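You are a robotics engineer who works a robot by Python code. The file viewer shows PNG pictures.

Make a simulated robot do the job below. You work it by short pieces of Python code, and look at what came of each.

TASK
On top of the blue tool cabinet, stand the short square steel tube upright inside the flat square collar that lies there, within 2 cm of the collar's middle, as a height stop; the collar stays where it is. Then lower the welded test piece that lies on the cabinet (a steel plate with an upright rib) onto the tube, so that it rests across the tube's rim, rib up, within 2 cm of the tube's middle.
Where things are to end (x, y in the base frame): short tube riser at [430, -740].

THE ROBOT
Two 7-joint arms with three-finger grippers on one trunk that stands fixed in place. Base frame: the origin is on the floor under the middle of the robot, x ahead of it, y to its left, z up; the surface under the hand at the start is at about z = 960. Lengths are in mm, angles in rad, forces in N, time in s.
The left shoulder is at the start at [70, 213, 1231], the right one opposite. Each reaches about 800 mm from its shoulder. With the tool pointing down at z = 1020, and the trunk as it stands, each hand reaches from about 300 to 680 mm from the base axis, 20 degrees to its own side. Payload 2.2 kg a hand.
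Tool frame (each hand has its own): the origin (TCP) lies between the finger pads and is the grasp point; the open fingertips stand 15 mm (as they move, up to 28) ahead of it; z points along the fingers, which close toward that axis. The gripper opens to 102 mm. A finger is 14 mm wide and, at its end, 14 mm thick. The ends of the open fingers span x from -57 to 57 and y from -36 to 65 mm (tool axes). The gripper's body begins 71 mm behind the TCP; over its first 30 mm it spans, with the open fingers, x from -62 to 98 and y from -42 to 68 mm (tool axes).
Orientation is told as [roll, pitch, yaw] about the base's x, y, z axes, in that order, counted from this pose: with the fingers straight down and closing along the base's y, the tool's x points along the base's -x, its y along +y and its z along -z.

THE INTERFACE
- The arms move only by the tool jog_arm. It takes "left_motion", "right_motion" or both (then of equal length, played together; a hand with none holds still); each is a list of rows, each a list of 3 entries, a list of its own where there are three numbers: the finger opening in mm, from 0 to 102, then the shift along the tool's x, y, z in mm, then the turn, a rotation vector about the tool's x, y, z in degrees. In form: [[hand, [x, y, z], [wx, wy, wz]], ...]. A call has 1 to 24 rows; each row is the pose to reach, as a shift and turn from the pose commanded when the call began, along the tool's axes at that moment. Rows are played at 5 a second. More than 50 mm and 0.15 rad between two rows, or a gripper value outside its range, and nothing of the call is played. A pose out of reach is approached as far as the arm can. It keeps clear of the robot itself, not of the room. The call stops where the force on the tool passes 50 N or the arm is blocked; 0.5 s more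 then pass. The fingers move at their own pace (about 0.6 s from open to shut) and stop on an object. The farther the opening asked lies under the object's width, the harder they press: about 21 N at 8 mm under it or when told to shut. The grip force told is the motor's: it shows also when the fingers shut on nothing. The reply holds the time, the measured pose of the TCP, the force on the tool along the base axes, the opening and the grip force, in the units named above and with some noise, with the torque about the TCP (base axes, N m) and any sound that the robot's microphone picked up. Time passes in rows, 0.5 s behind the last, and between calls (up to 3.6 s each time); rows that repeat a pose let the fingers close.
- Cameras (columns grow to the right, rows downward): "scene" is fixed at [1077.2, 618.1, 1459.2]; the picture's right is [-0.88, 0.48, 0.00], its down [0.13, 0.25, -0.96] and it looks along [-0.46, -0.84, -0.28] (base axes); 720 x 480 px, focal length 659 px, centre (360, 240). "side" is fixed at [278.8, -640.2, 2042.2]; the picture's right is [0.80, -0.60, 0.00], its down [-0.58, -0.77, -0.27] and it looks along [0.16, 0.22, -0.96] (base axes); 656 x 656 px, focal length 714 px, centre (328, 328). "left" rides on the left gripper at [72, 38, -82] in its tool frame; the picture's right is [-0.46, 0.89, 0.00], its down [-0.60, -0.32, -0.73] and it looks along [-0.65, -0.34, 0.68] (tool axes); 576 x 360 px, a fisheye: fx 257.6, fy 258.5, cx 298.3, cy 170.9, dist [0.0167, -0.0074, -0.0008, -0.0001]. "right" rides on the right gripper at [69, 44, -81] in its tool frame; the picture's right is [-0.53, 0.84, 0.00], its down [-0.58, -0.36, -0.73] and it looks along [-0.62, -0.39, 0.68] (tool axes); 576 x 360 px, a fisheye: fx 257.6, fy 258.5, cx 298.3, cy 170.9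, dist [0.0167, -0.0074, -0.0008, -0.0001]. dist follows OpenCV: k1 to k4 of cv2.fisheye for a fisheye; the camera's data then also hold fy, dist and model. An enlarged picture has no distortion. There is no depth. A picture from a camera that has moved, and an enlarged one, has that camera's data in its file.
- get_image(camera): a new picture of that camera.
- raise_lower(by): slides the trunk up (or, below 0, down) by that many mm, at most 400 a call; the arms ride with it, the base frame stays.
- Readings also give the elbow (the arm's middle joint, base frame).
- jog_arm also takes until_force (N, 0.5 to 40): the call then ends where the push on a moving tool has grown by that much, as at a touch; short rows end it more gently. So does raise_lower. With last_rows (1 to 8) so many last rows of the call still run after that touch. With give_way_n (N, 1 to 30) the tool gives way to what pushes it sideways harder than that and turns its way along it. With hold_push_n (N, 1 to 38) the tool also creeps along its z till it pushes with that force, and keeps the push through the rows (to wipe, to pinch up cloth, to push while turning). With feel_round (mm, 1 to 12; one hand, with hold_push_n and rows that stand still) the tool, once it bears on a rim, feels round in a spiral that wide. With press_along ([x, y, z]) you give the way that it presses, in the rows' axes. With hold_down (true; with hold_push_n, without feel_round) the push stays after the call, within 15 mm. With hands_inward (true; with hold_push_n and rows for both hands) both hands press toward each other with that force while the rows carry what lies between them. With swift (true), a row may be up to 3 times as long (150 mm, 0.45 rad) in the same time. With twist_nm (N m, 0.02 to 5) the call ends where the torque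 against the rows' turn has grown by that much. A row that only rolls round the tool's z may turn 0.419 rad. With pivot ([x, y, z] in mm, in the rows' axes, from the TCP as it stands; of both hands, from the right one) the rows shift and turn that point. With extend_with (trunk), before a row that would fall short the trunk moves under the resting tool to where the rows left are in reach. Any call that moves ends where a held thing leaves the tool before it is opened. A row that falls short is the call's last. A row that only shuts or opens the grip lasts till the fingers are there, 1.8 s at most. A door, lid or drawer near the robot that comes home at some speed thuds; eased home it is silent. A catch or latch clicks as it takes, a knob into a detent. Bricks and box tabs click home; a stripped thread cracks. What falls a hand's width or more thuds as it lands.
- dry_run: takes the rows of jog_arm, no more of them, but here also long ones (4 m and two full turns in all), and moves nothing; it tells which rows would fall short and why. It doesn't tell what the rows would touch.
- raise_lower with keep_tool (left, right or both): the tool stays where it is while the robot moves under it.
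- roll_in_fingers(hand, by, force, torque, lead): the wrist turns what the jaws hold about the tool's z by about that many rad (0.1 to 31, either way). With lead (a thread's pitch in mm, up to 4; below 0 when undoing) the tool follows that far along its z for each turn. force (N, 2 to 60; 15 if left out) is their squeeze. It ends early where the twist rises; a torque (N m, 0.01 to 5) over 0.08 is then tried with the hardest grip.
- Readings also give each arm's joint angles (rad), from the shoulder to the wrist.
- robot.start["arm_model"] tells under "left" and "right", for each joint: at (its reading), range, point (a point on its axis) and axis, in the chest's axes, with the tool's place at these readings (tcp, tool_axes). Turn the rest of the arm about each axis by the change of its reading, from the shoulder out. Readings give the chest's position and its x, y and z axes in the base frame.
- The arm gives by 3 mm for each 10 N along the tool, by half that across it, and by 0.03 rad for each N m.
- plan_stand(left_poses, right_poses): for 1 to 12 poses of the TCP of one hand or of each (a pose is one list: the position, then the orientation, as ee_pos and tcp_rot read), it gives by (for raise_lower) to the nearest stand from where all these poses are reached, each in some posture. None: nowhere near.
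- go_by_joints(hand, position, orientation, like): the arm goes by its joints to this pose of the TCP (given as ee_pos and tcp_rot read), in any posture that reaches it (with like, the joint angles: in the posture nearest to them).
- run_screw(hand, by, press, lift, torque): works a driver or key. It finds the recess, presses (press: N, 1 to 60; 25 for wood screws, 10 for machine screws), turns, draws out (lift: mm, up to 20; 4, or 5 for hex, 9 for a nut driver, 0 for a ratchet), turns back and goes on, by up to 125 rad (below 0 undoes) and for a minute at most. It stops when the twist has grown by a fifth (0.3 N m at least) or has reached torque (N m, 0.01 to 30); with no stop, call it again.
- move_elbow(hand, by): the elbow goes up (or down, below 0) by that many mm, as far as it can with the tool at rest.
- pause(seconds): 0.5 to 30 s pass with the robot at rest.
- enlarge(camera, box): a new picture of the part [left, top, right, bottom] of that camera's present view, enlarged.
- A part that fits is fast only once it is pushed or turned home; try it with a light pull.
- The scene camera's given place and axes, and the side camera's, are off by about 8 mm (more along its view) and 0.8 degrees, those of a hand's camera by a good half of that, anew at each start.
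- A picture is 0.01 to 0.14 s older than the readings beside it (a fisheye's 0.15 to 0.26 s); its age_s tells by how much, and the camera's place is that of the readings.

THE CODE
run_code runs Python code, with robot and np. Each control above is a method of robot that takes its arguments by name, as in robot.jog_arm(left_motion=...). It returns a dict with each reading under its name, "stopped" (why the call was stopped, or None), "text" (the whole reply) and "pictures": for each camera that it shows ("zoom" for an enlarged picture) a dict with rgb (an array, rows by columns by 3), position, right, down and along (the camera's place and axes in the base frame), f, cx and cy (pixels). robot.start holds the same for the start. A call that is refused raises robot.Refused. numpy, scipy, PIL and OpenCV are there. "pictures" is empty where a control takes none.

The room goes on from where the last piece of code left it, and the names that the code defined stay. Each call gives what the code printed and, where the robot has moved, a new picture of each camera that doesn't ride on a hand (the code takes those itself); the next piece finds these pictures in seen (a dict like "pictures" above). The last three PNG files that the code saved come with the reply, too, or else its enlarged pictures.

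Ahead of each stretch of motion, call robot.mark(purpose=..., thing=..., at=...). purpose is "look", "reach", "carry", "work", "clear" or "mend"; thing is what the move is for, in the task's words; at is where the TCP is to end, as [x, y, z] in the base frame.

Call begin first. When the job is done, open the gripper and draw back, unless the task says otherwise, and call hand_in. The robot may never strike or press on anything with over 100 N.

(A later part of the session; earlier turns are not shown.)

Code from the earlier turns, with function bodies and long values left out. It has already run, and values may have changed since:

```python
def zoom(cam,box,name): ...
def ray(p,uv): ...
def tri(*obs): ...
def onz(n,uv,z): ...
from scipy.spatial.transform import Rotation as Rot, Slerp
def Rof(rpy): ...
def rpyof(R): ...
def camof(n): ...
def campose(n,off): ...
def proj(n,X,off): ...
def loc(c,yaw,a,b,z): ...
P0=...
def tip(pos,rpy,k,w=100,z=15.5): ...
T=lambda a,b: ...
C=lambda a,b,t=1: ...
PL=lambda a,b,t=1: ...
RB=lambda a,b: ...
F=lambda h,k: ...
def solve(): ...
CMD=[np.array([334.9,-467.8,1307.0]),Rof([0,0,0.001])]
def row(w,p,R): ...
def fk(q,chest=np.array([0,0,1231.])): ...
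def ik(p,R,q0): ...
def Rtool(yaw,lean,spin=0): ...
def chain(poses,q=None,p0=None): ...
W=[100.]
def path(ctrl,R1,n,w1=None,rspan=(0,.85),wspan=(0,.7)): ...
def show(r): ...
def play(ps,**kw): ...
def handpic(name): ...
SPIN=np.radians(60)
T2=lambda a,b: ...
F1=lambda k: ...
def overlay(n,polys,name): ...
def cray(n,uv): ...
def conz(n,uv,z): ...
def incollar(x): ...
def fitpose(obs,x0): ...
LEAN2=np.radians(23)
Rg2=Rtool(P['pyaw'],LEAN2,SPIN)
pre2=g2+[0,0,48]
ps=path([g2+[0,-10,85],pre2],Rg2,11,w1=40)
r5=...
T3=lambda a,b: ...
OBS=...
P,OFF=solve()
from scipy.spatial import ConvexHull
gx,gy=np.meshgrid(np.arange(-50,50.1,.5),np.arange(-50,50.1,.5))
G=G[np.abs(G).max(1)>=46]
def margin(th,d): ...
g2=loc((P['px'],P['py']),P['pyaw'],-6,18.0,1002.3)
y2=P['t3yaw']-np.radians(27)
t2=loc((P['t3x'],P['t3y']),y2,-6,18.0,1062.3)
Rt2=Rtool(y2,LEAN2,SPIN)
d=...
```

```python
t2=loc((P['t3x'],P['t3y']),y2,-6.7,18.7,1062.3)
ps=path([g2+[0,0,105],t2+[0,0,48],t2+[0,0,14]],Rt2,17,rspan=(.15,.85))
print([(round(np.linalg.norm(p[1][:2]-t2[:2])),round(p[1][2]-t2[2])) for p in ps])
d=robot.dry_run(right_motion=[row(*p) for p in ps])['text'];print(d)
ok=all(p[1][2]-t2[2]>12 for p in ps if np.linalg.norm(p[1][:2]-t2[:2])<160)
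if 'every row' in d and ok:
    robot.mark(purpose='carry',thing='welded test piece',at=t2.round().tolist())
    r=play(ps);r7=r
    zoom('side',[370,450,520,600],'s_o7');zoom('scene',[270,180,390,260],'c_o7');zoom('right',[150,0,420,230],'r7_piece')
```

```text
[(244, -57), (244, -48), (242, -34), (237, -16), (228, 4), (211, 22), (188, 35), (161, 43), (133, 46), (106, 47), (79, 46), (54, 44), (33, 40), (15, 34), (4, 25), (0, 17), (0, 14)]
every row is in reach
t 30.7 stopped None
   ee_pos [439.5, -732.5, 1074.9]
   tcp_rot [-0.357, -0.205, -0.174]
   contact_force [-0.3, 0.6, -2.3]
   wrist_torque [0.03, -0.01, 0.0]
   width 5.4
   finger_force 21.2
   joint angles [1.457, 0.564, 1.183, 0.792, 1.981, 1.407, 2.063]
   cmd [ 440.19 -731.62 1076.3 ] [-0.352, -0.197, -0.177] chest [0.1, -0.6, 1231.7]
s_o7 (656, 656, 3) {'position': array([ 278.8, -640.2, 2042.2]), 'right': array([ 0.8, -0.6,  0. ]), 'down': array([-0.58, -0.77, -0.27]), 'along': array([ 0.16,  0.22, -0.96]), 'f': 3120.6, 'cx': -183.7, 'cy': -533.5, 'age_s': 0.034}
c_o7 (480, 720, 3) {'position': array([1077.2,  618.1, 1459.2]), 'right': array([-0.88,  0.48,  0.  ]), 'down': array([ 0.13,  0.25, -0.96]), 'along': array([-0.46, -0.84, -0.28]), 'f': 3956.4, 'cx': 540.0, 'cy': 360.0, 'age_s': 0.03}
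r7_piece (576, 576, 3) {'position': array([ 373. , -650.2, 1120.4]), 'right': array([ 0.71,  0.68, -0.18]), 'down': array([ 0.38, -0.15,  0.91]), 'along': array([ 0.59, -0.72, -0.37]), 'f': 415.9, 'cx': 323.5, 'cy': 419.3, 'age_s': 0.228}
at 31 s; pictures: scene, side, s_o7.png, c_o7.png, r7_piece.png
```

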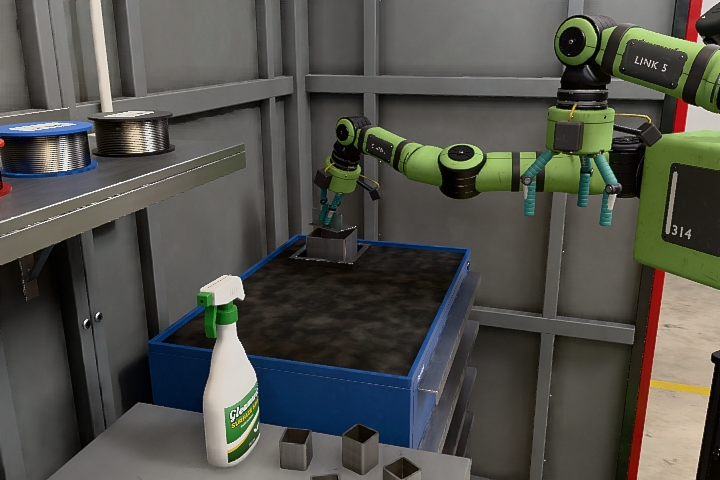

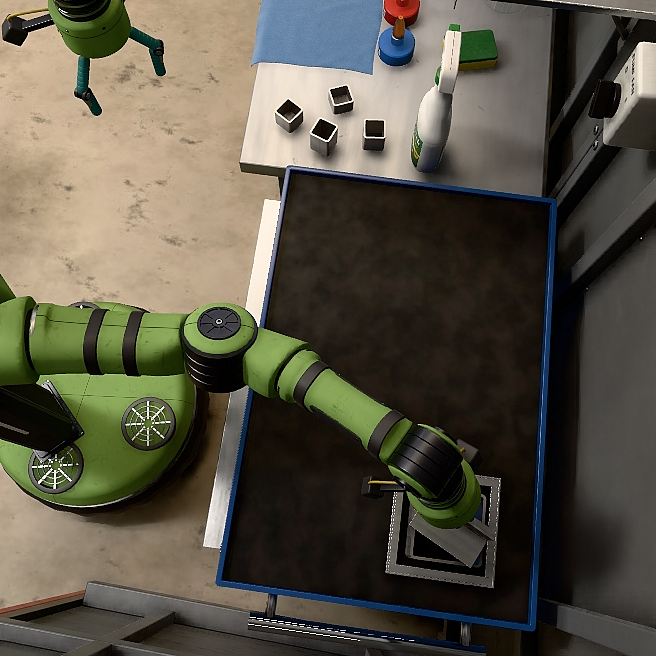

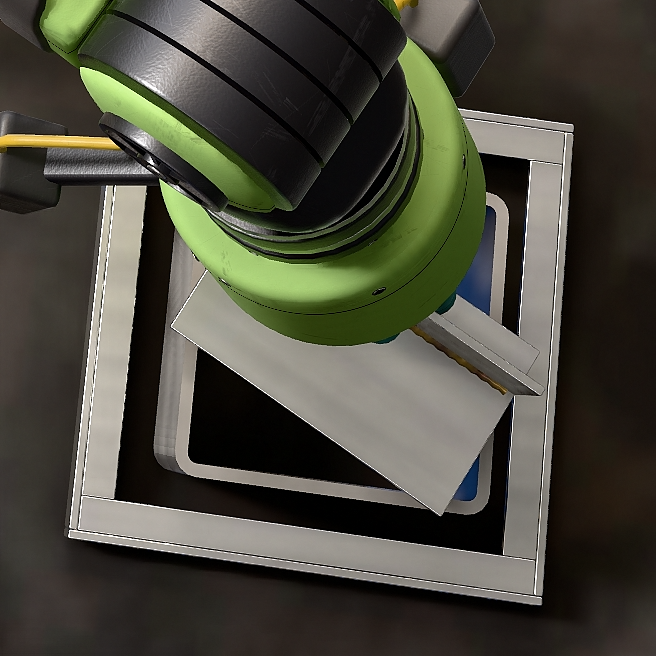

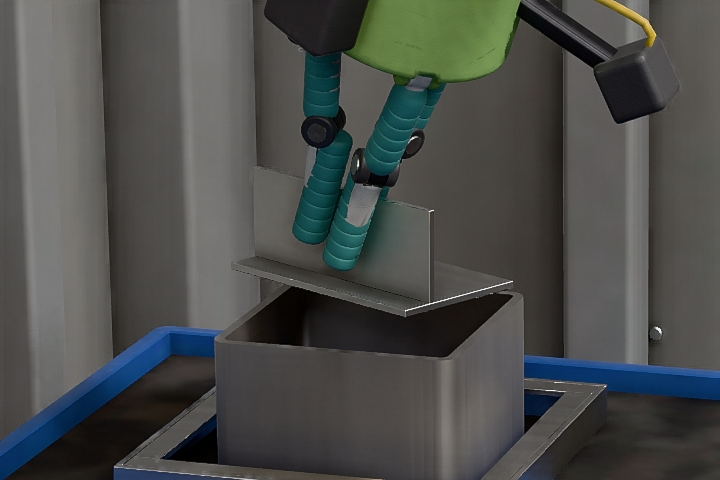

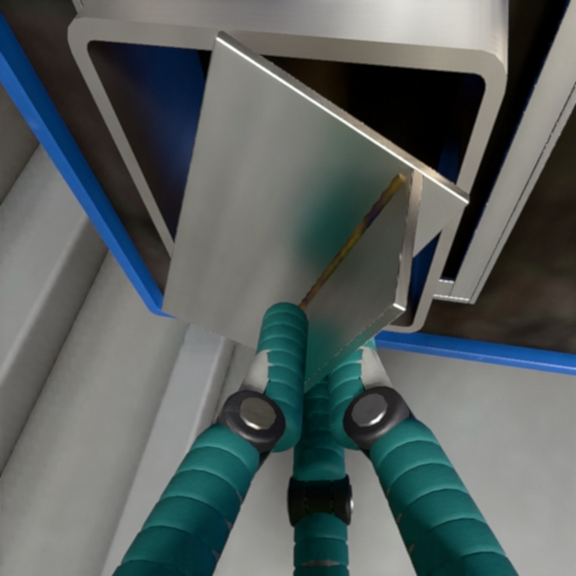

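```python
def intube(x): return Rot.from_euler('z',-P['t3yaw']).apply(np.array(x)-[P['t3x'],P['t3y'],P['z0']+P['th']])
pt=2.5;rh=39.7
x=fitpose([('s_o7',(171,327),(-50,-30,pt),.4),('s_o7',(442,515),(50,-30,pt),.4),('s_o7',(540,352),(50,30,pt),.4),('s_o7',(545,388),(50,16.8,rh),.5),
('c_o7',(405,311),(-50,30,pt),.6),('c_o7',(232,263),(50,30,pt),.6),('c_o7',(512,281),(-50,-30,pt),.6),('c_o7',(429,211),(-50,16.8,rh),.6),('c_o7',(252,167),(50,16.8,rh),.6)],[P['t3x'],P['t3y'],1030,0,0,y2])
print(intube(x[:3]),np.degrees(x[3:]-[0,0,P['t3yaw']]));xp=x
```

```text
res [ 0.2 -0.3 -0.4  0.9  0.6 -0.7  0.9 -0.   0.3 -0.  -0.6 -0.   0.8 -0.2
  0.   0.3  1.   0.4]
[ 0.69 -1.9  14.98] [  0.38  -0.15 -27.02]
at 31 s; pictures: none, as the robot has not moved
```

```python
t2=CMD[0]+np.r_[np.array([P['t3x'],P['t3y']])-xp[:2],-15.5]
r=play(path([t2+[0,0,9],t2],Rt2,6)+[(0,t2,Rt2)],until_force=6)
zoom('side',[370,450,520,600],'s_o8');zoom('scene',[270,180,390,260],'c_o8');zoom('right',[130,0,420,230],'r8_piece')
```

```text
t 32.3 stopped None
   ee_pos [440.0, -730.5, 1059.7]
   tcp_rot [-0.354, -0.197, -0.174]
   contact_force [-0.1, -0.7, -2.5]
   wrist_torque [0.07, -0.02, 0.01]
   width 5.4
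   finger_force 21.1
   joint angles [1.428, 0.555, 1.204, 0.796, 1.986, 1.389, 2.066]
   cmd [ 441.05 -729.79 1060.8 ] [-0.352, -0.197, -0.177] chest [0.1, -0.6, 1231.7]
s_o8 (656, 656, 3) {'position': array([ 278.8, -640.2, 2042.2]), 'right': array([ 0.8, -0.6,  0. ]), 'down': array([-0.58, -0.77, -0.27]), 'along': array([ 0.16,  0.22, -0.96]), 'f': 3120.6, 'cx': -183.7, 'cy': -533.5, 'age_s': 0.033}
c_o8 (480, 720, 3) {'position': array([1077.2,  618.1, 1459.2]), 'right': array([-0.88,  0.48,  0.  ]), 'down': array([ 0.13,  0.25, -0.96]), 'along': array([-0.46, -0.84, -0.28]), 'f': 3956.4, 'cx': 540.0, 'cy': 360.0, 'age_s': 0.029}
r8_piece (576, 576, 3) {'position': array([ 374.2, -648.2, 1106.6]), 'right': array([ 0.71,  0.68, -0.18]), 'down': array([ 0.39, -0.16,  0.91]), 'along': array([ 0.59, -0.71, -0.38]), 'f': 375.5, 'cx': 347.9, 'cy': 413.0, 'age_s': 0.227}
at 32 s; pictures: scene, side, s_o8.png, c_o8.png, r8_piece.png
```

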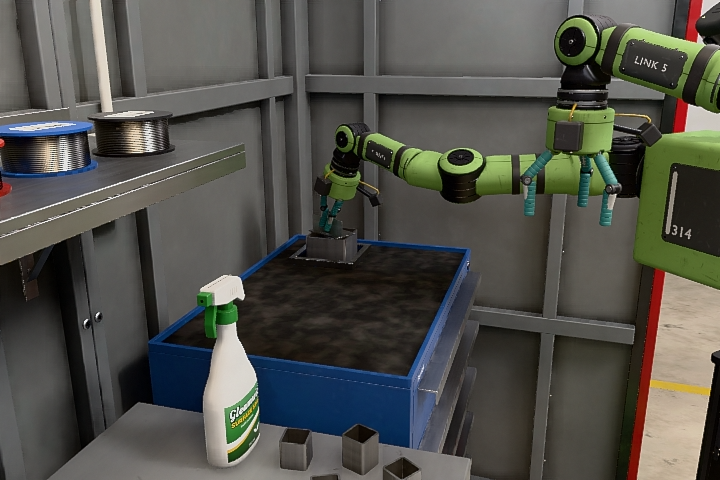

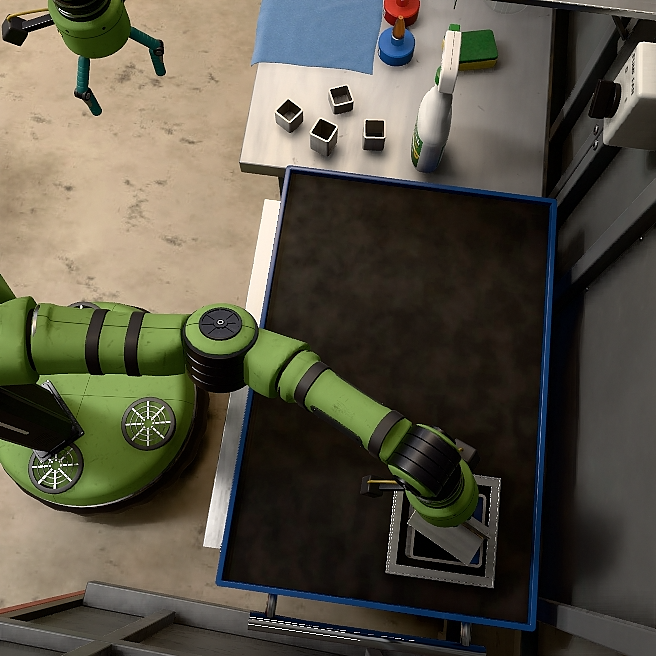

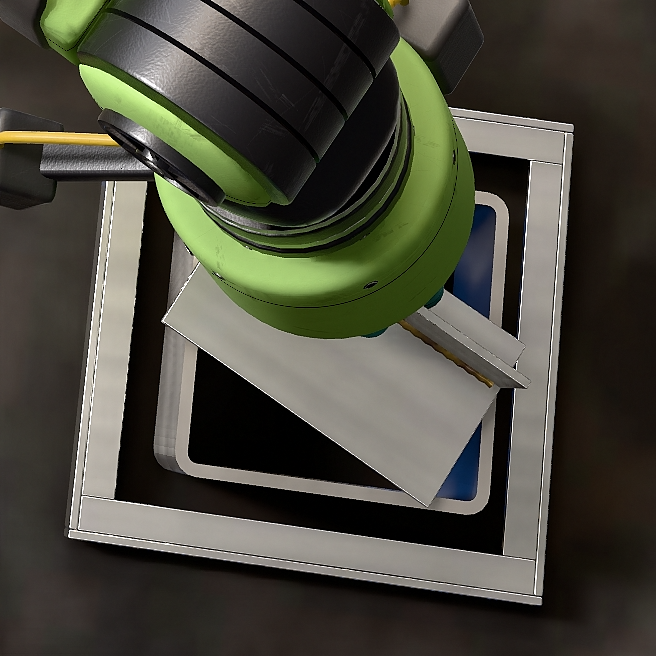

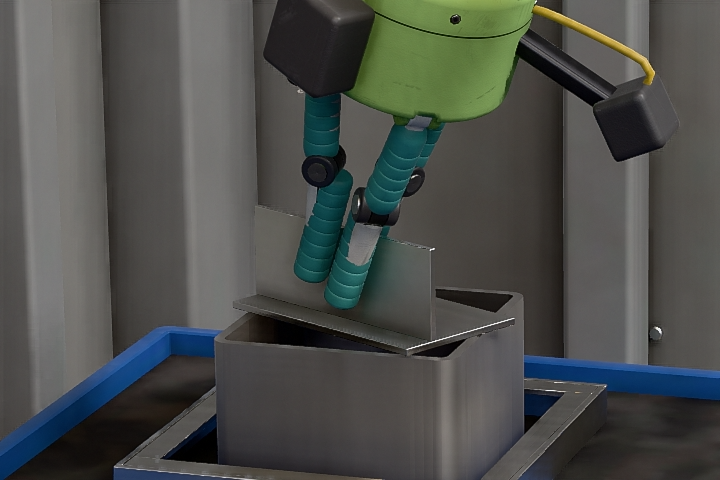

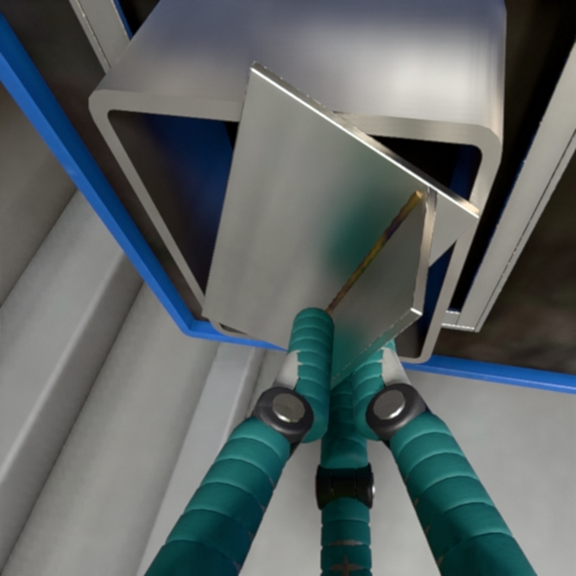

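```python
p1=CMD[0]+[0,0,-1.5]
r=play([(0,p1,CMD[1])]*3,until_force=8)
print([l for l in r['text'].split('\n') if 'mean' in l])
if r['right_contact_force'][2]>-1.0:
    p0=CMD[0].copy();end=p0+[-45,95,135]
    robot.mark(purpose='clear',thing='welded test piece',at=end.round().tolist())
    W[0]=26
    ps=[(26,p0,CMD[1])]*2+path([p0+[0,0,95],end],CMD[1],11,w1=90,wspan=(.3,1))
    d=robot.dry_run(right_motion=[row(*p) for p in ps])['text'];print(d)
    if 'every row' in d: r=play(ps);print([l for l in r['text'].split('\n') if 'sound' in l or 'heard' in l])
zoom('side',[370,450,520,600],'s_o9');zoom('scene',[270,195,390,275],'c_o9');handpic('r9')
```

```text
t 33.1 stopped None
   ee_pos [440.1, -730.0, 1059.4]
   tcp_rot [-0.354, -0.196, -0.174]
   contact_force [0.6, -1.0, 1.4]
   wrist_torque [-0.02, 0.04, 0.0]
   width 5.4
   finger_force 21.5
   joint angles [1.426, 0.555, 1.204, 0.794, 1.984, 1.388, 2.07]
   cmd [ 441.05 -729.79 1059.3 ] [-0.352, -0.197, -0.177] chest [-0.4, -0.2, 1231.7]
['left_mean force: [0.32, 0.03, 0.16]', 'right_mean force: [0.43, -0.92, 0.45]']
every row is in reach
t 36.4 stopped None
   ee_pos [395.7, -635.4, 1194.5]
   tcp_rot [-0.352, -0.202, -0.179]
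   contact_force [0.8, 0.2, -1.0]
   wrist_torque [-0.01, 0.0, 0.0]
   width 87.9
   finger_force 0.1
   joint angles [1.564, 0.267, 1.004, 1.4, 1.838, 1.751, 1.782]
   cmd [ 396.05 -634.79 1194.3 ] [-0.352, -0.197, -0.177] chest [0.7, -0.8, 1232.1]
[]
s_o9 (656, 656, 3) {'position': array([ 278.8, -640.2, 2042.2]), 'right': array([ 0.8, -0.6,  0. ]), 'down': array([-0.58, -0.77, -0.27]), 'along': array([ 0.16,  0.22, -0.96]), 'f': 3120.6, 'cx': -183.7, 'cy': -533.5, 'age_s': 0.048}
c_o9 (480, 720, 3) {'position': array([1077.2,  618.1, 1459.2]), 'right': array([-0.88,  0.48,  0.  ]), 'down': array([ 0.13,  0.25, -0.96]), 'along': array([-0.46, -0.84, -0.28]), 'f': 3956.4, 'cx': 540.0, 'cy': 270.0, 'age_s': 0.044}
at 36 s; pictures: scene, side, s_o9.png, c_o9.png, r9.png
```

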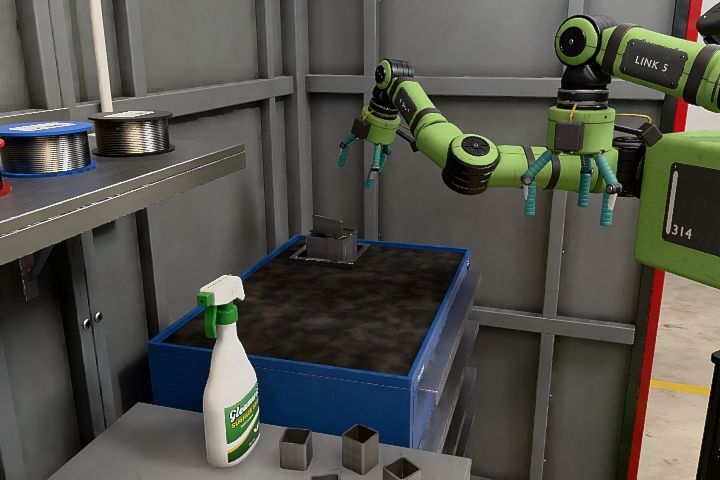

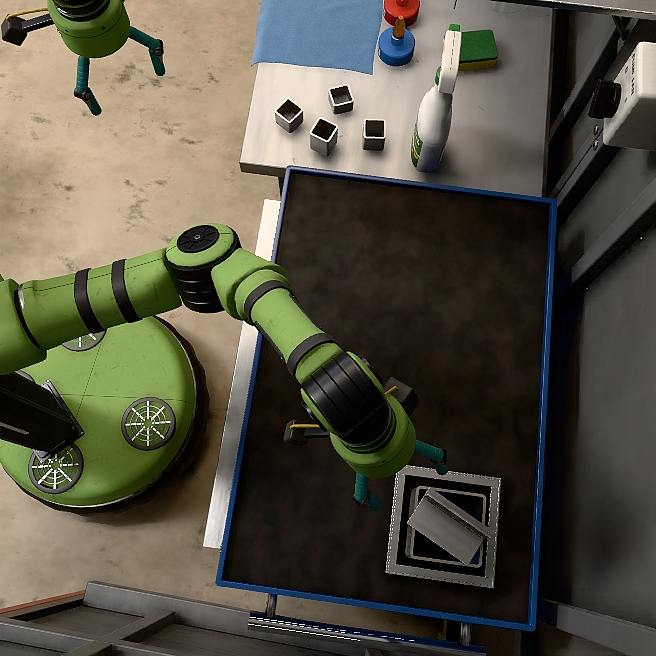

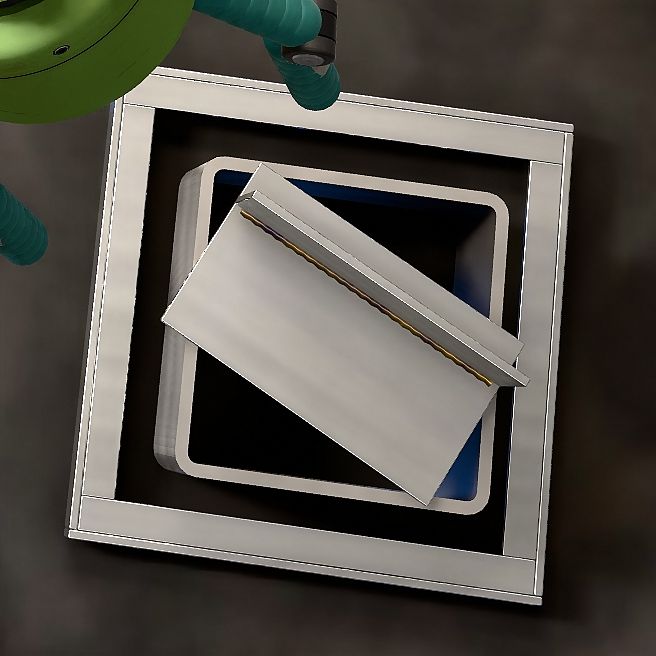

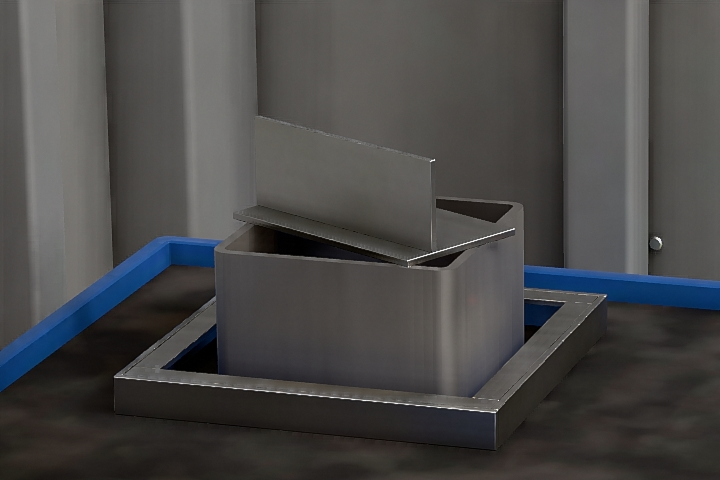

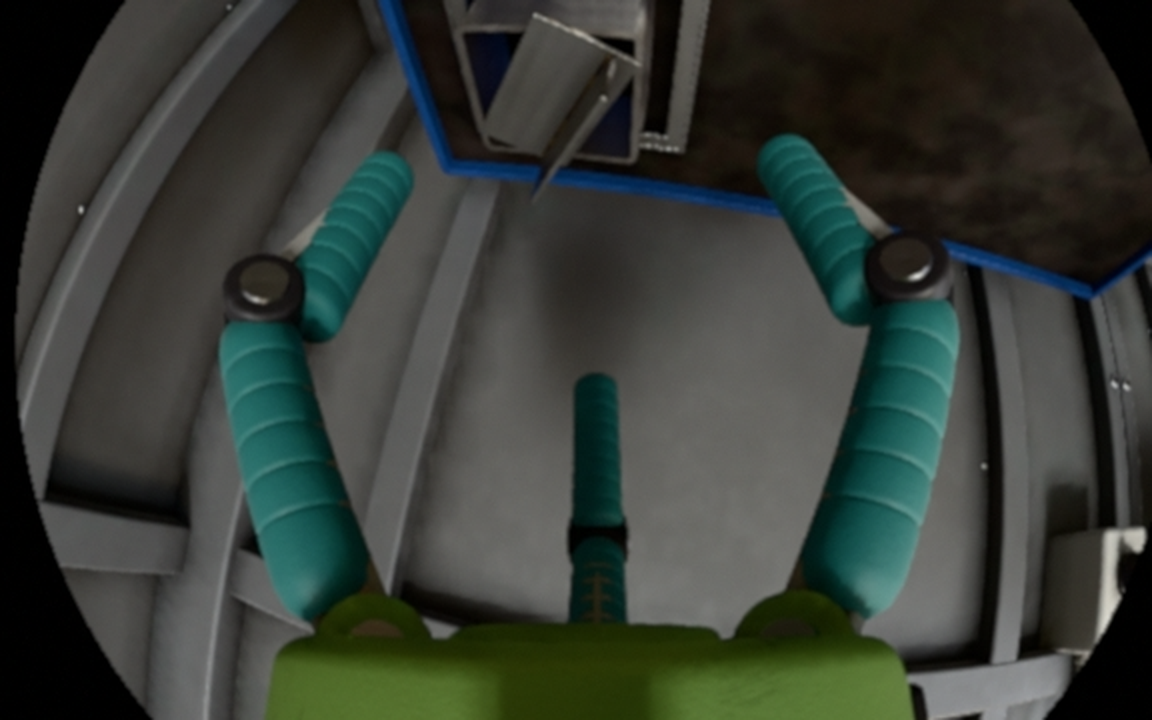

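```python
x=fitpose([('s_o9',(163,319),(-50,-30,pt),.4),('s_o9',(427,504),(50,-30,pt),.4),('s_o9',(523,343),(50,30,pt),.4),('s_o9',(262,163),(-50,30,pt),.4),
('c_o9',(408,261),(-50,30,pt),.6),('c_o9',(234,212),(50,30,pt),.6),('c_o9',(515,229),(-50,-30,pt),.6),('c_o9',(431,160),(-50,16.8,rh),.6),('c_o9',(254,116),(50,16.8,rh),.6)],xp)
print('piece from tube rim middle',intube(x[:3]),np.degrees(x[3:]-[0,0,P['t3yaw']]))
print('tube from collar middle',incollar([P['t3x'],P['t3y'],P['z0']]),'at',round(P['t3x']),round(P['t3y']))
```

```text
res [-1.1  0.1  0.3  1.   1.6 -0.1 -0.4 -1.1 -0.  -0.5 -0.3  0.3  0.2 -0.5
 -0.2  0.5  0.8  0.7]
piece from tube rim middle [-0.87  0.49 -0.28] [  0.11   0.25 -26.96]
tube from collar middle [-1.34 -2.76  0.  ] at 424 -744
at 36 s; pictures: none, as the robot has not moved
```

Request:
hand_in()

```text
Handed in.
```

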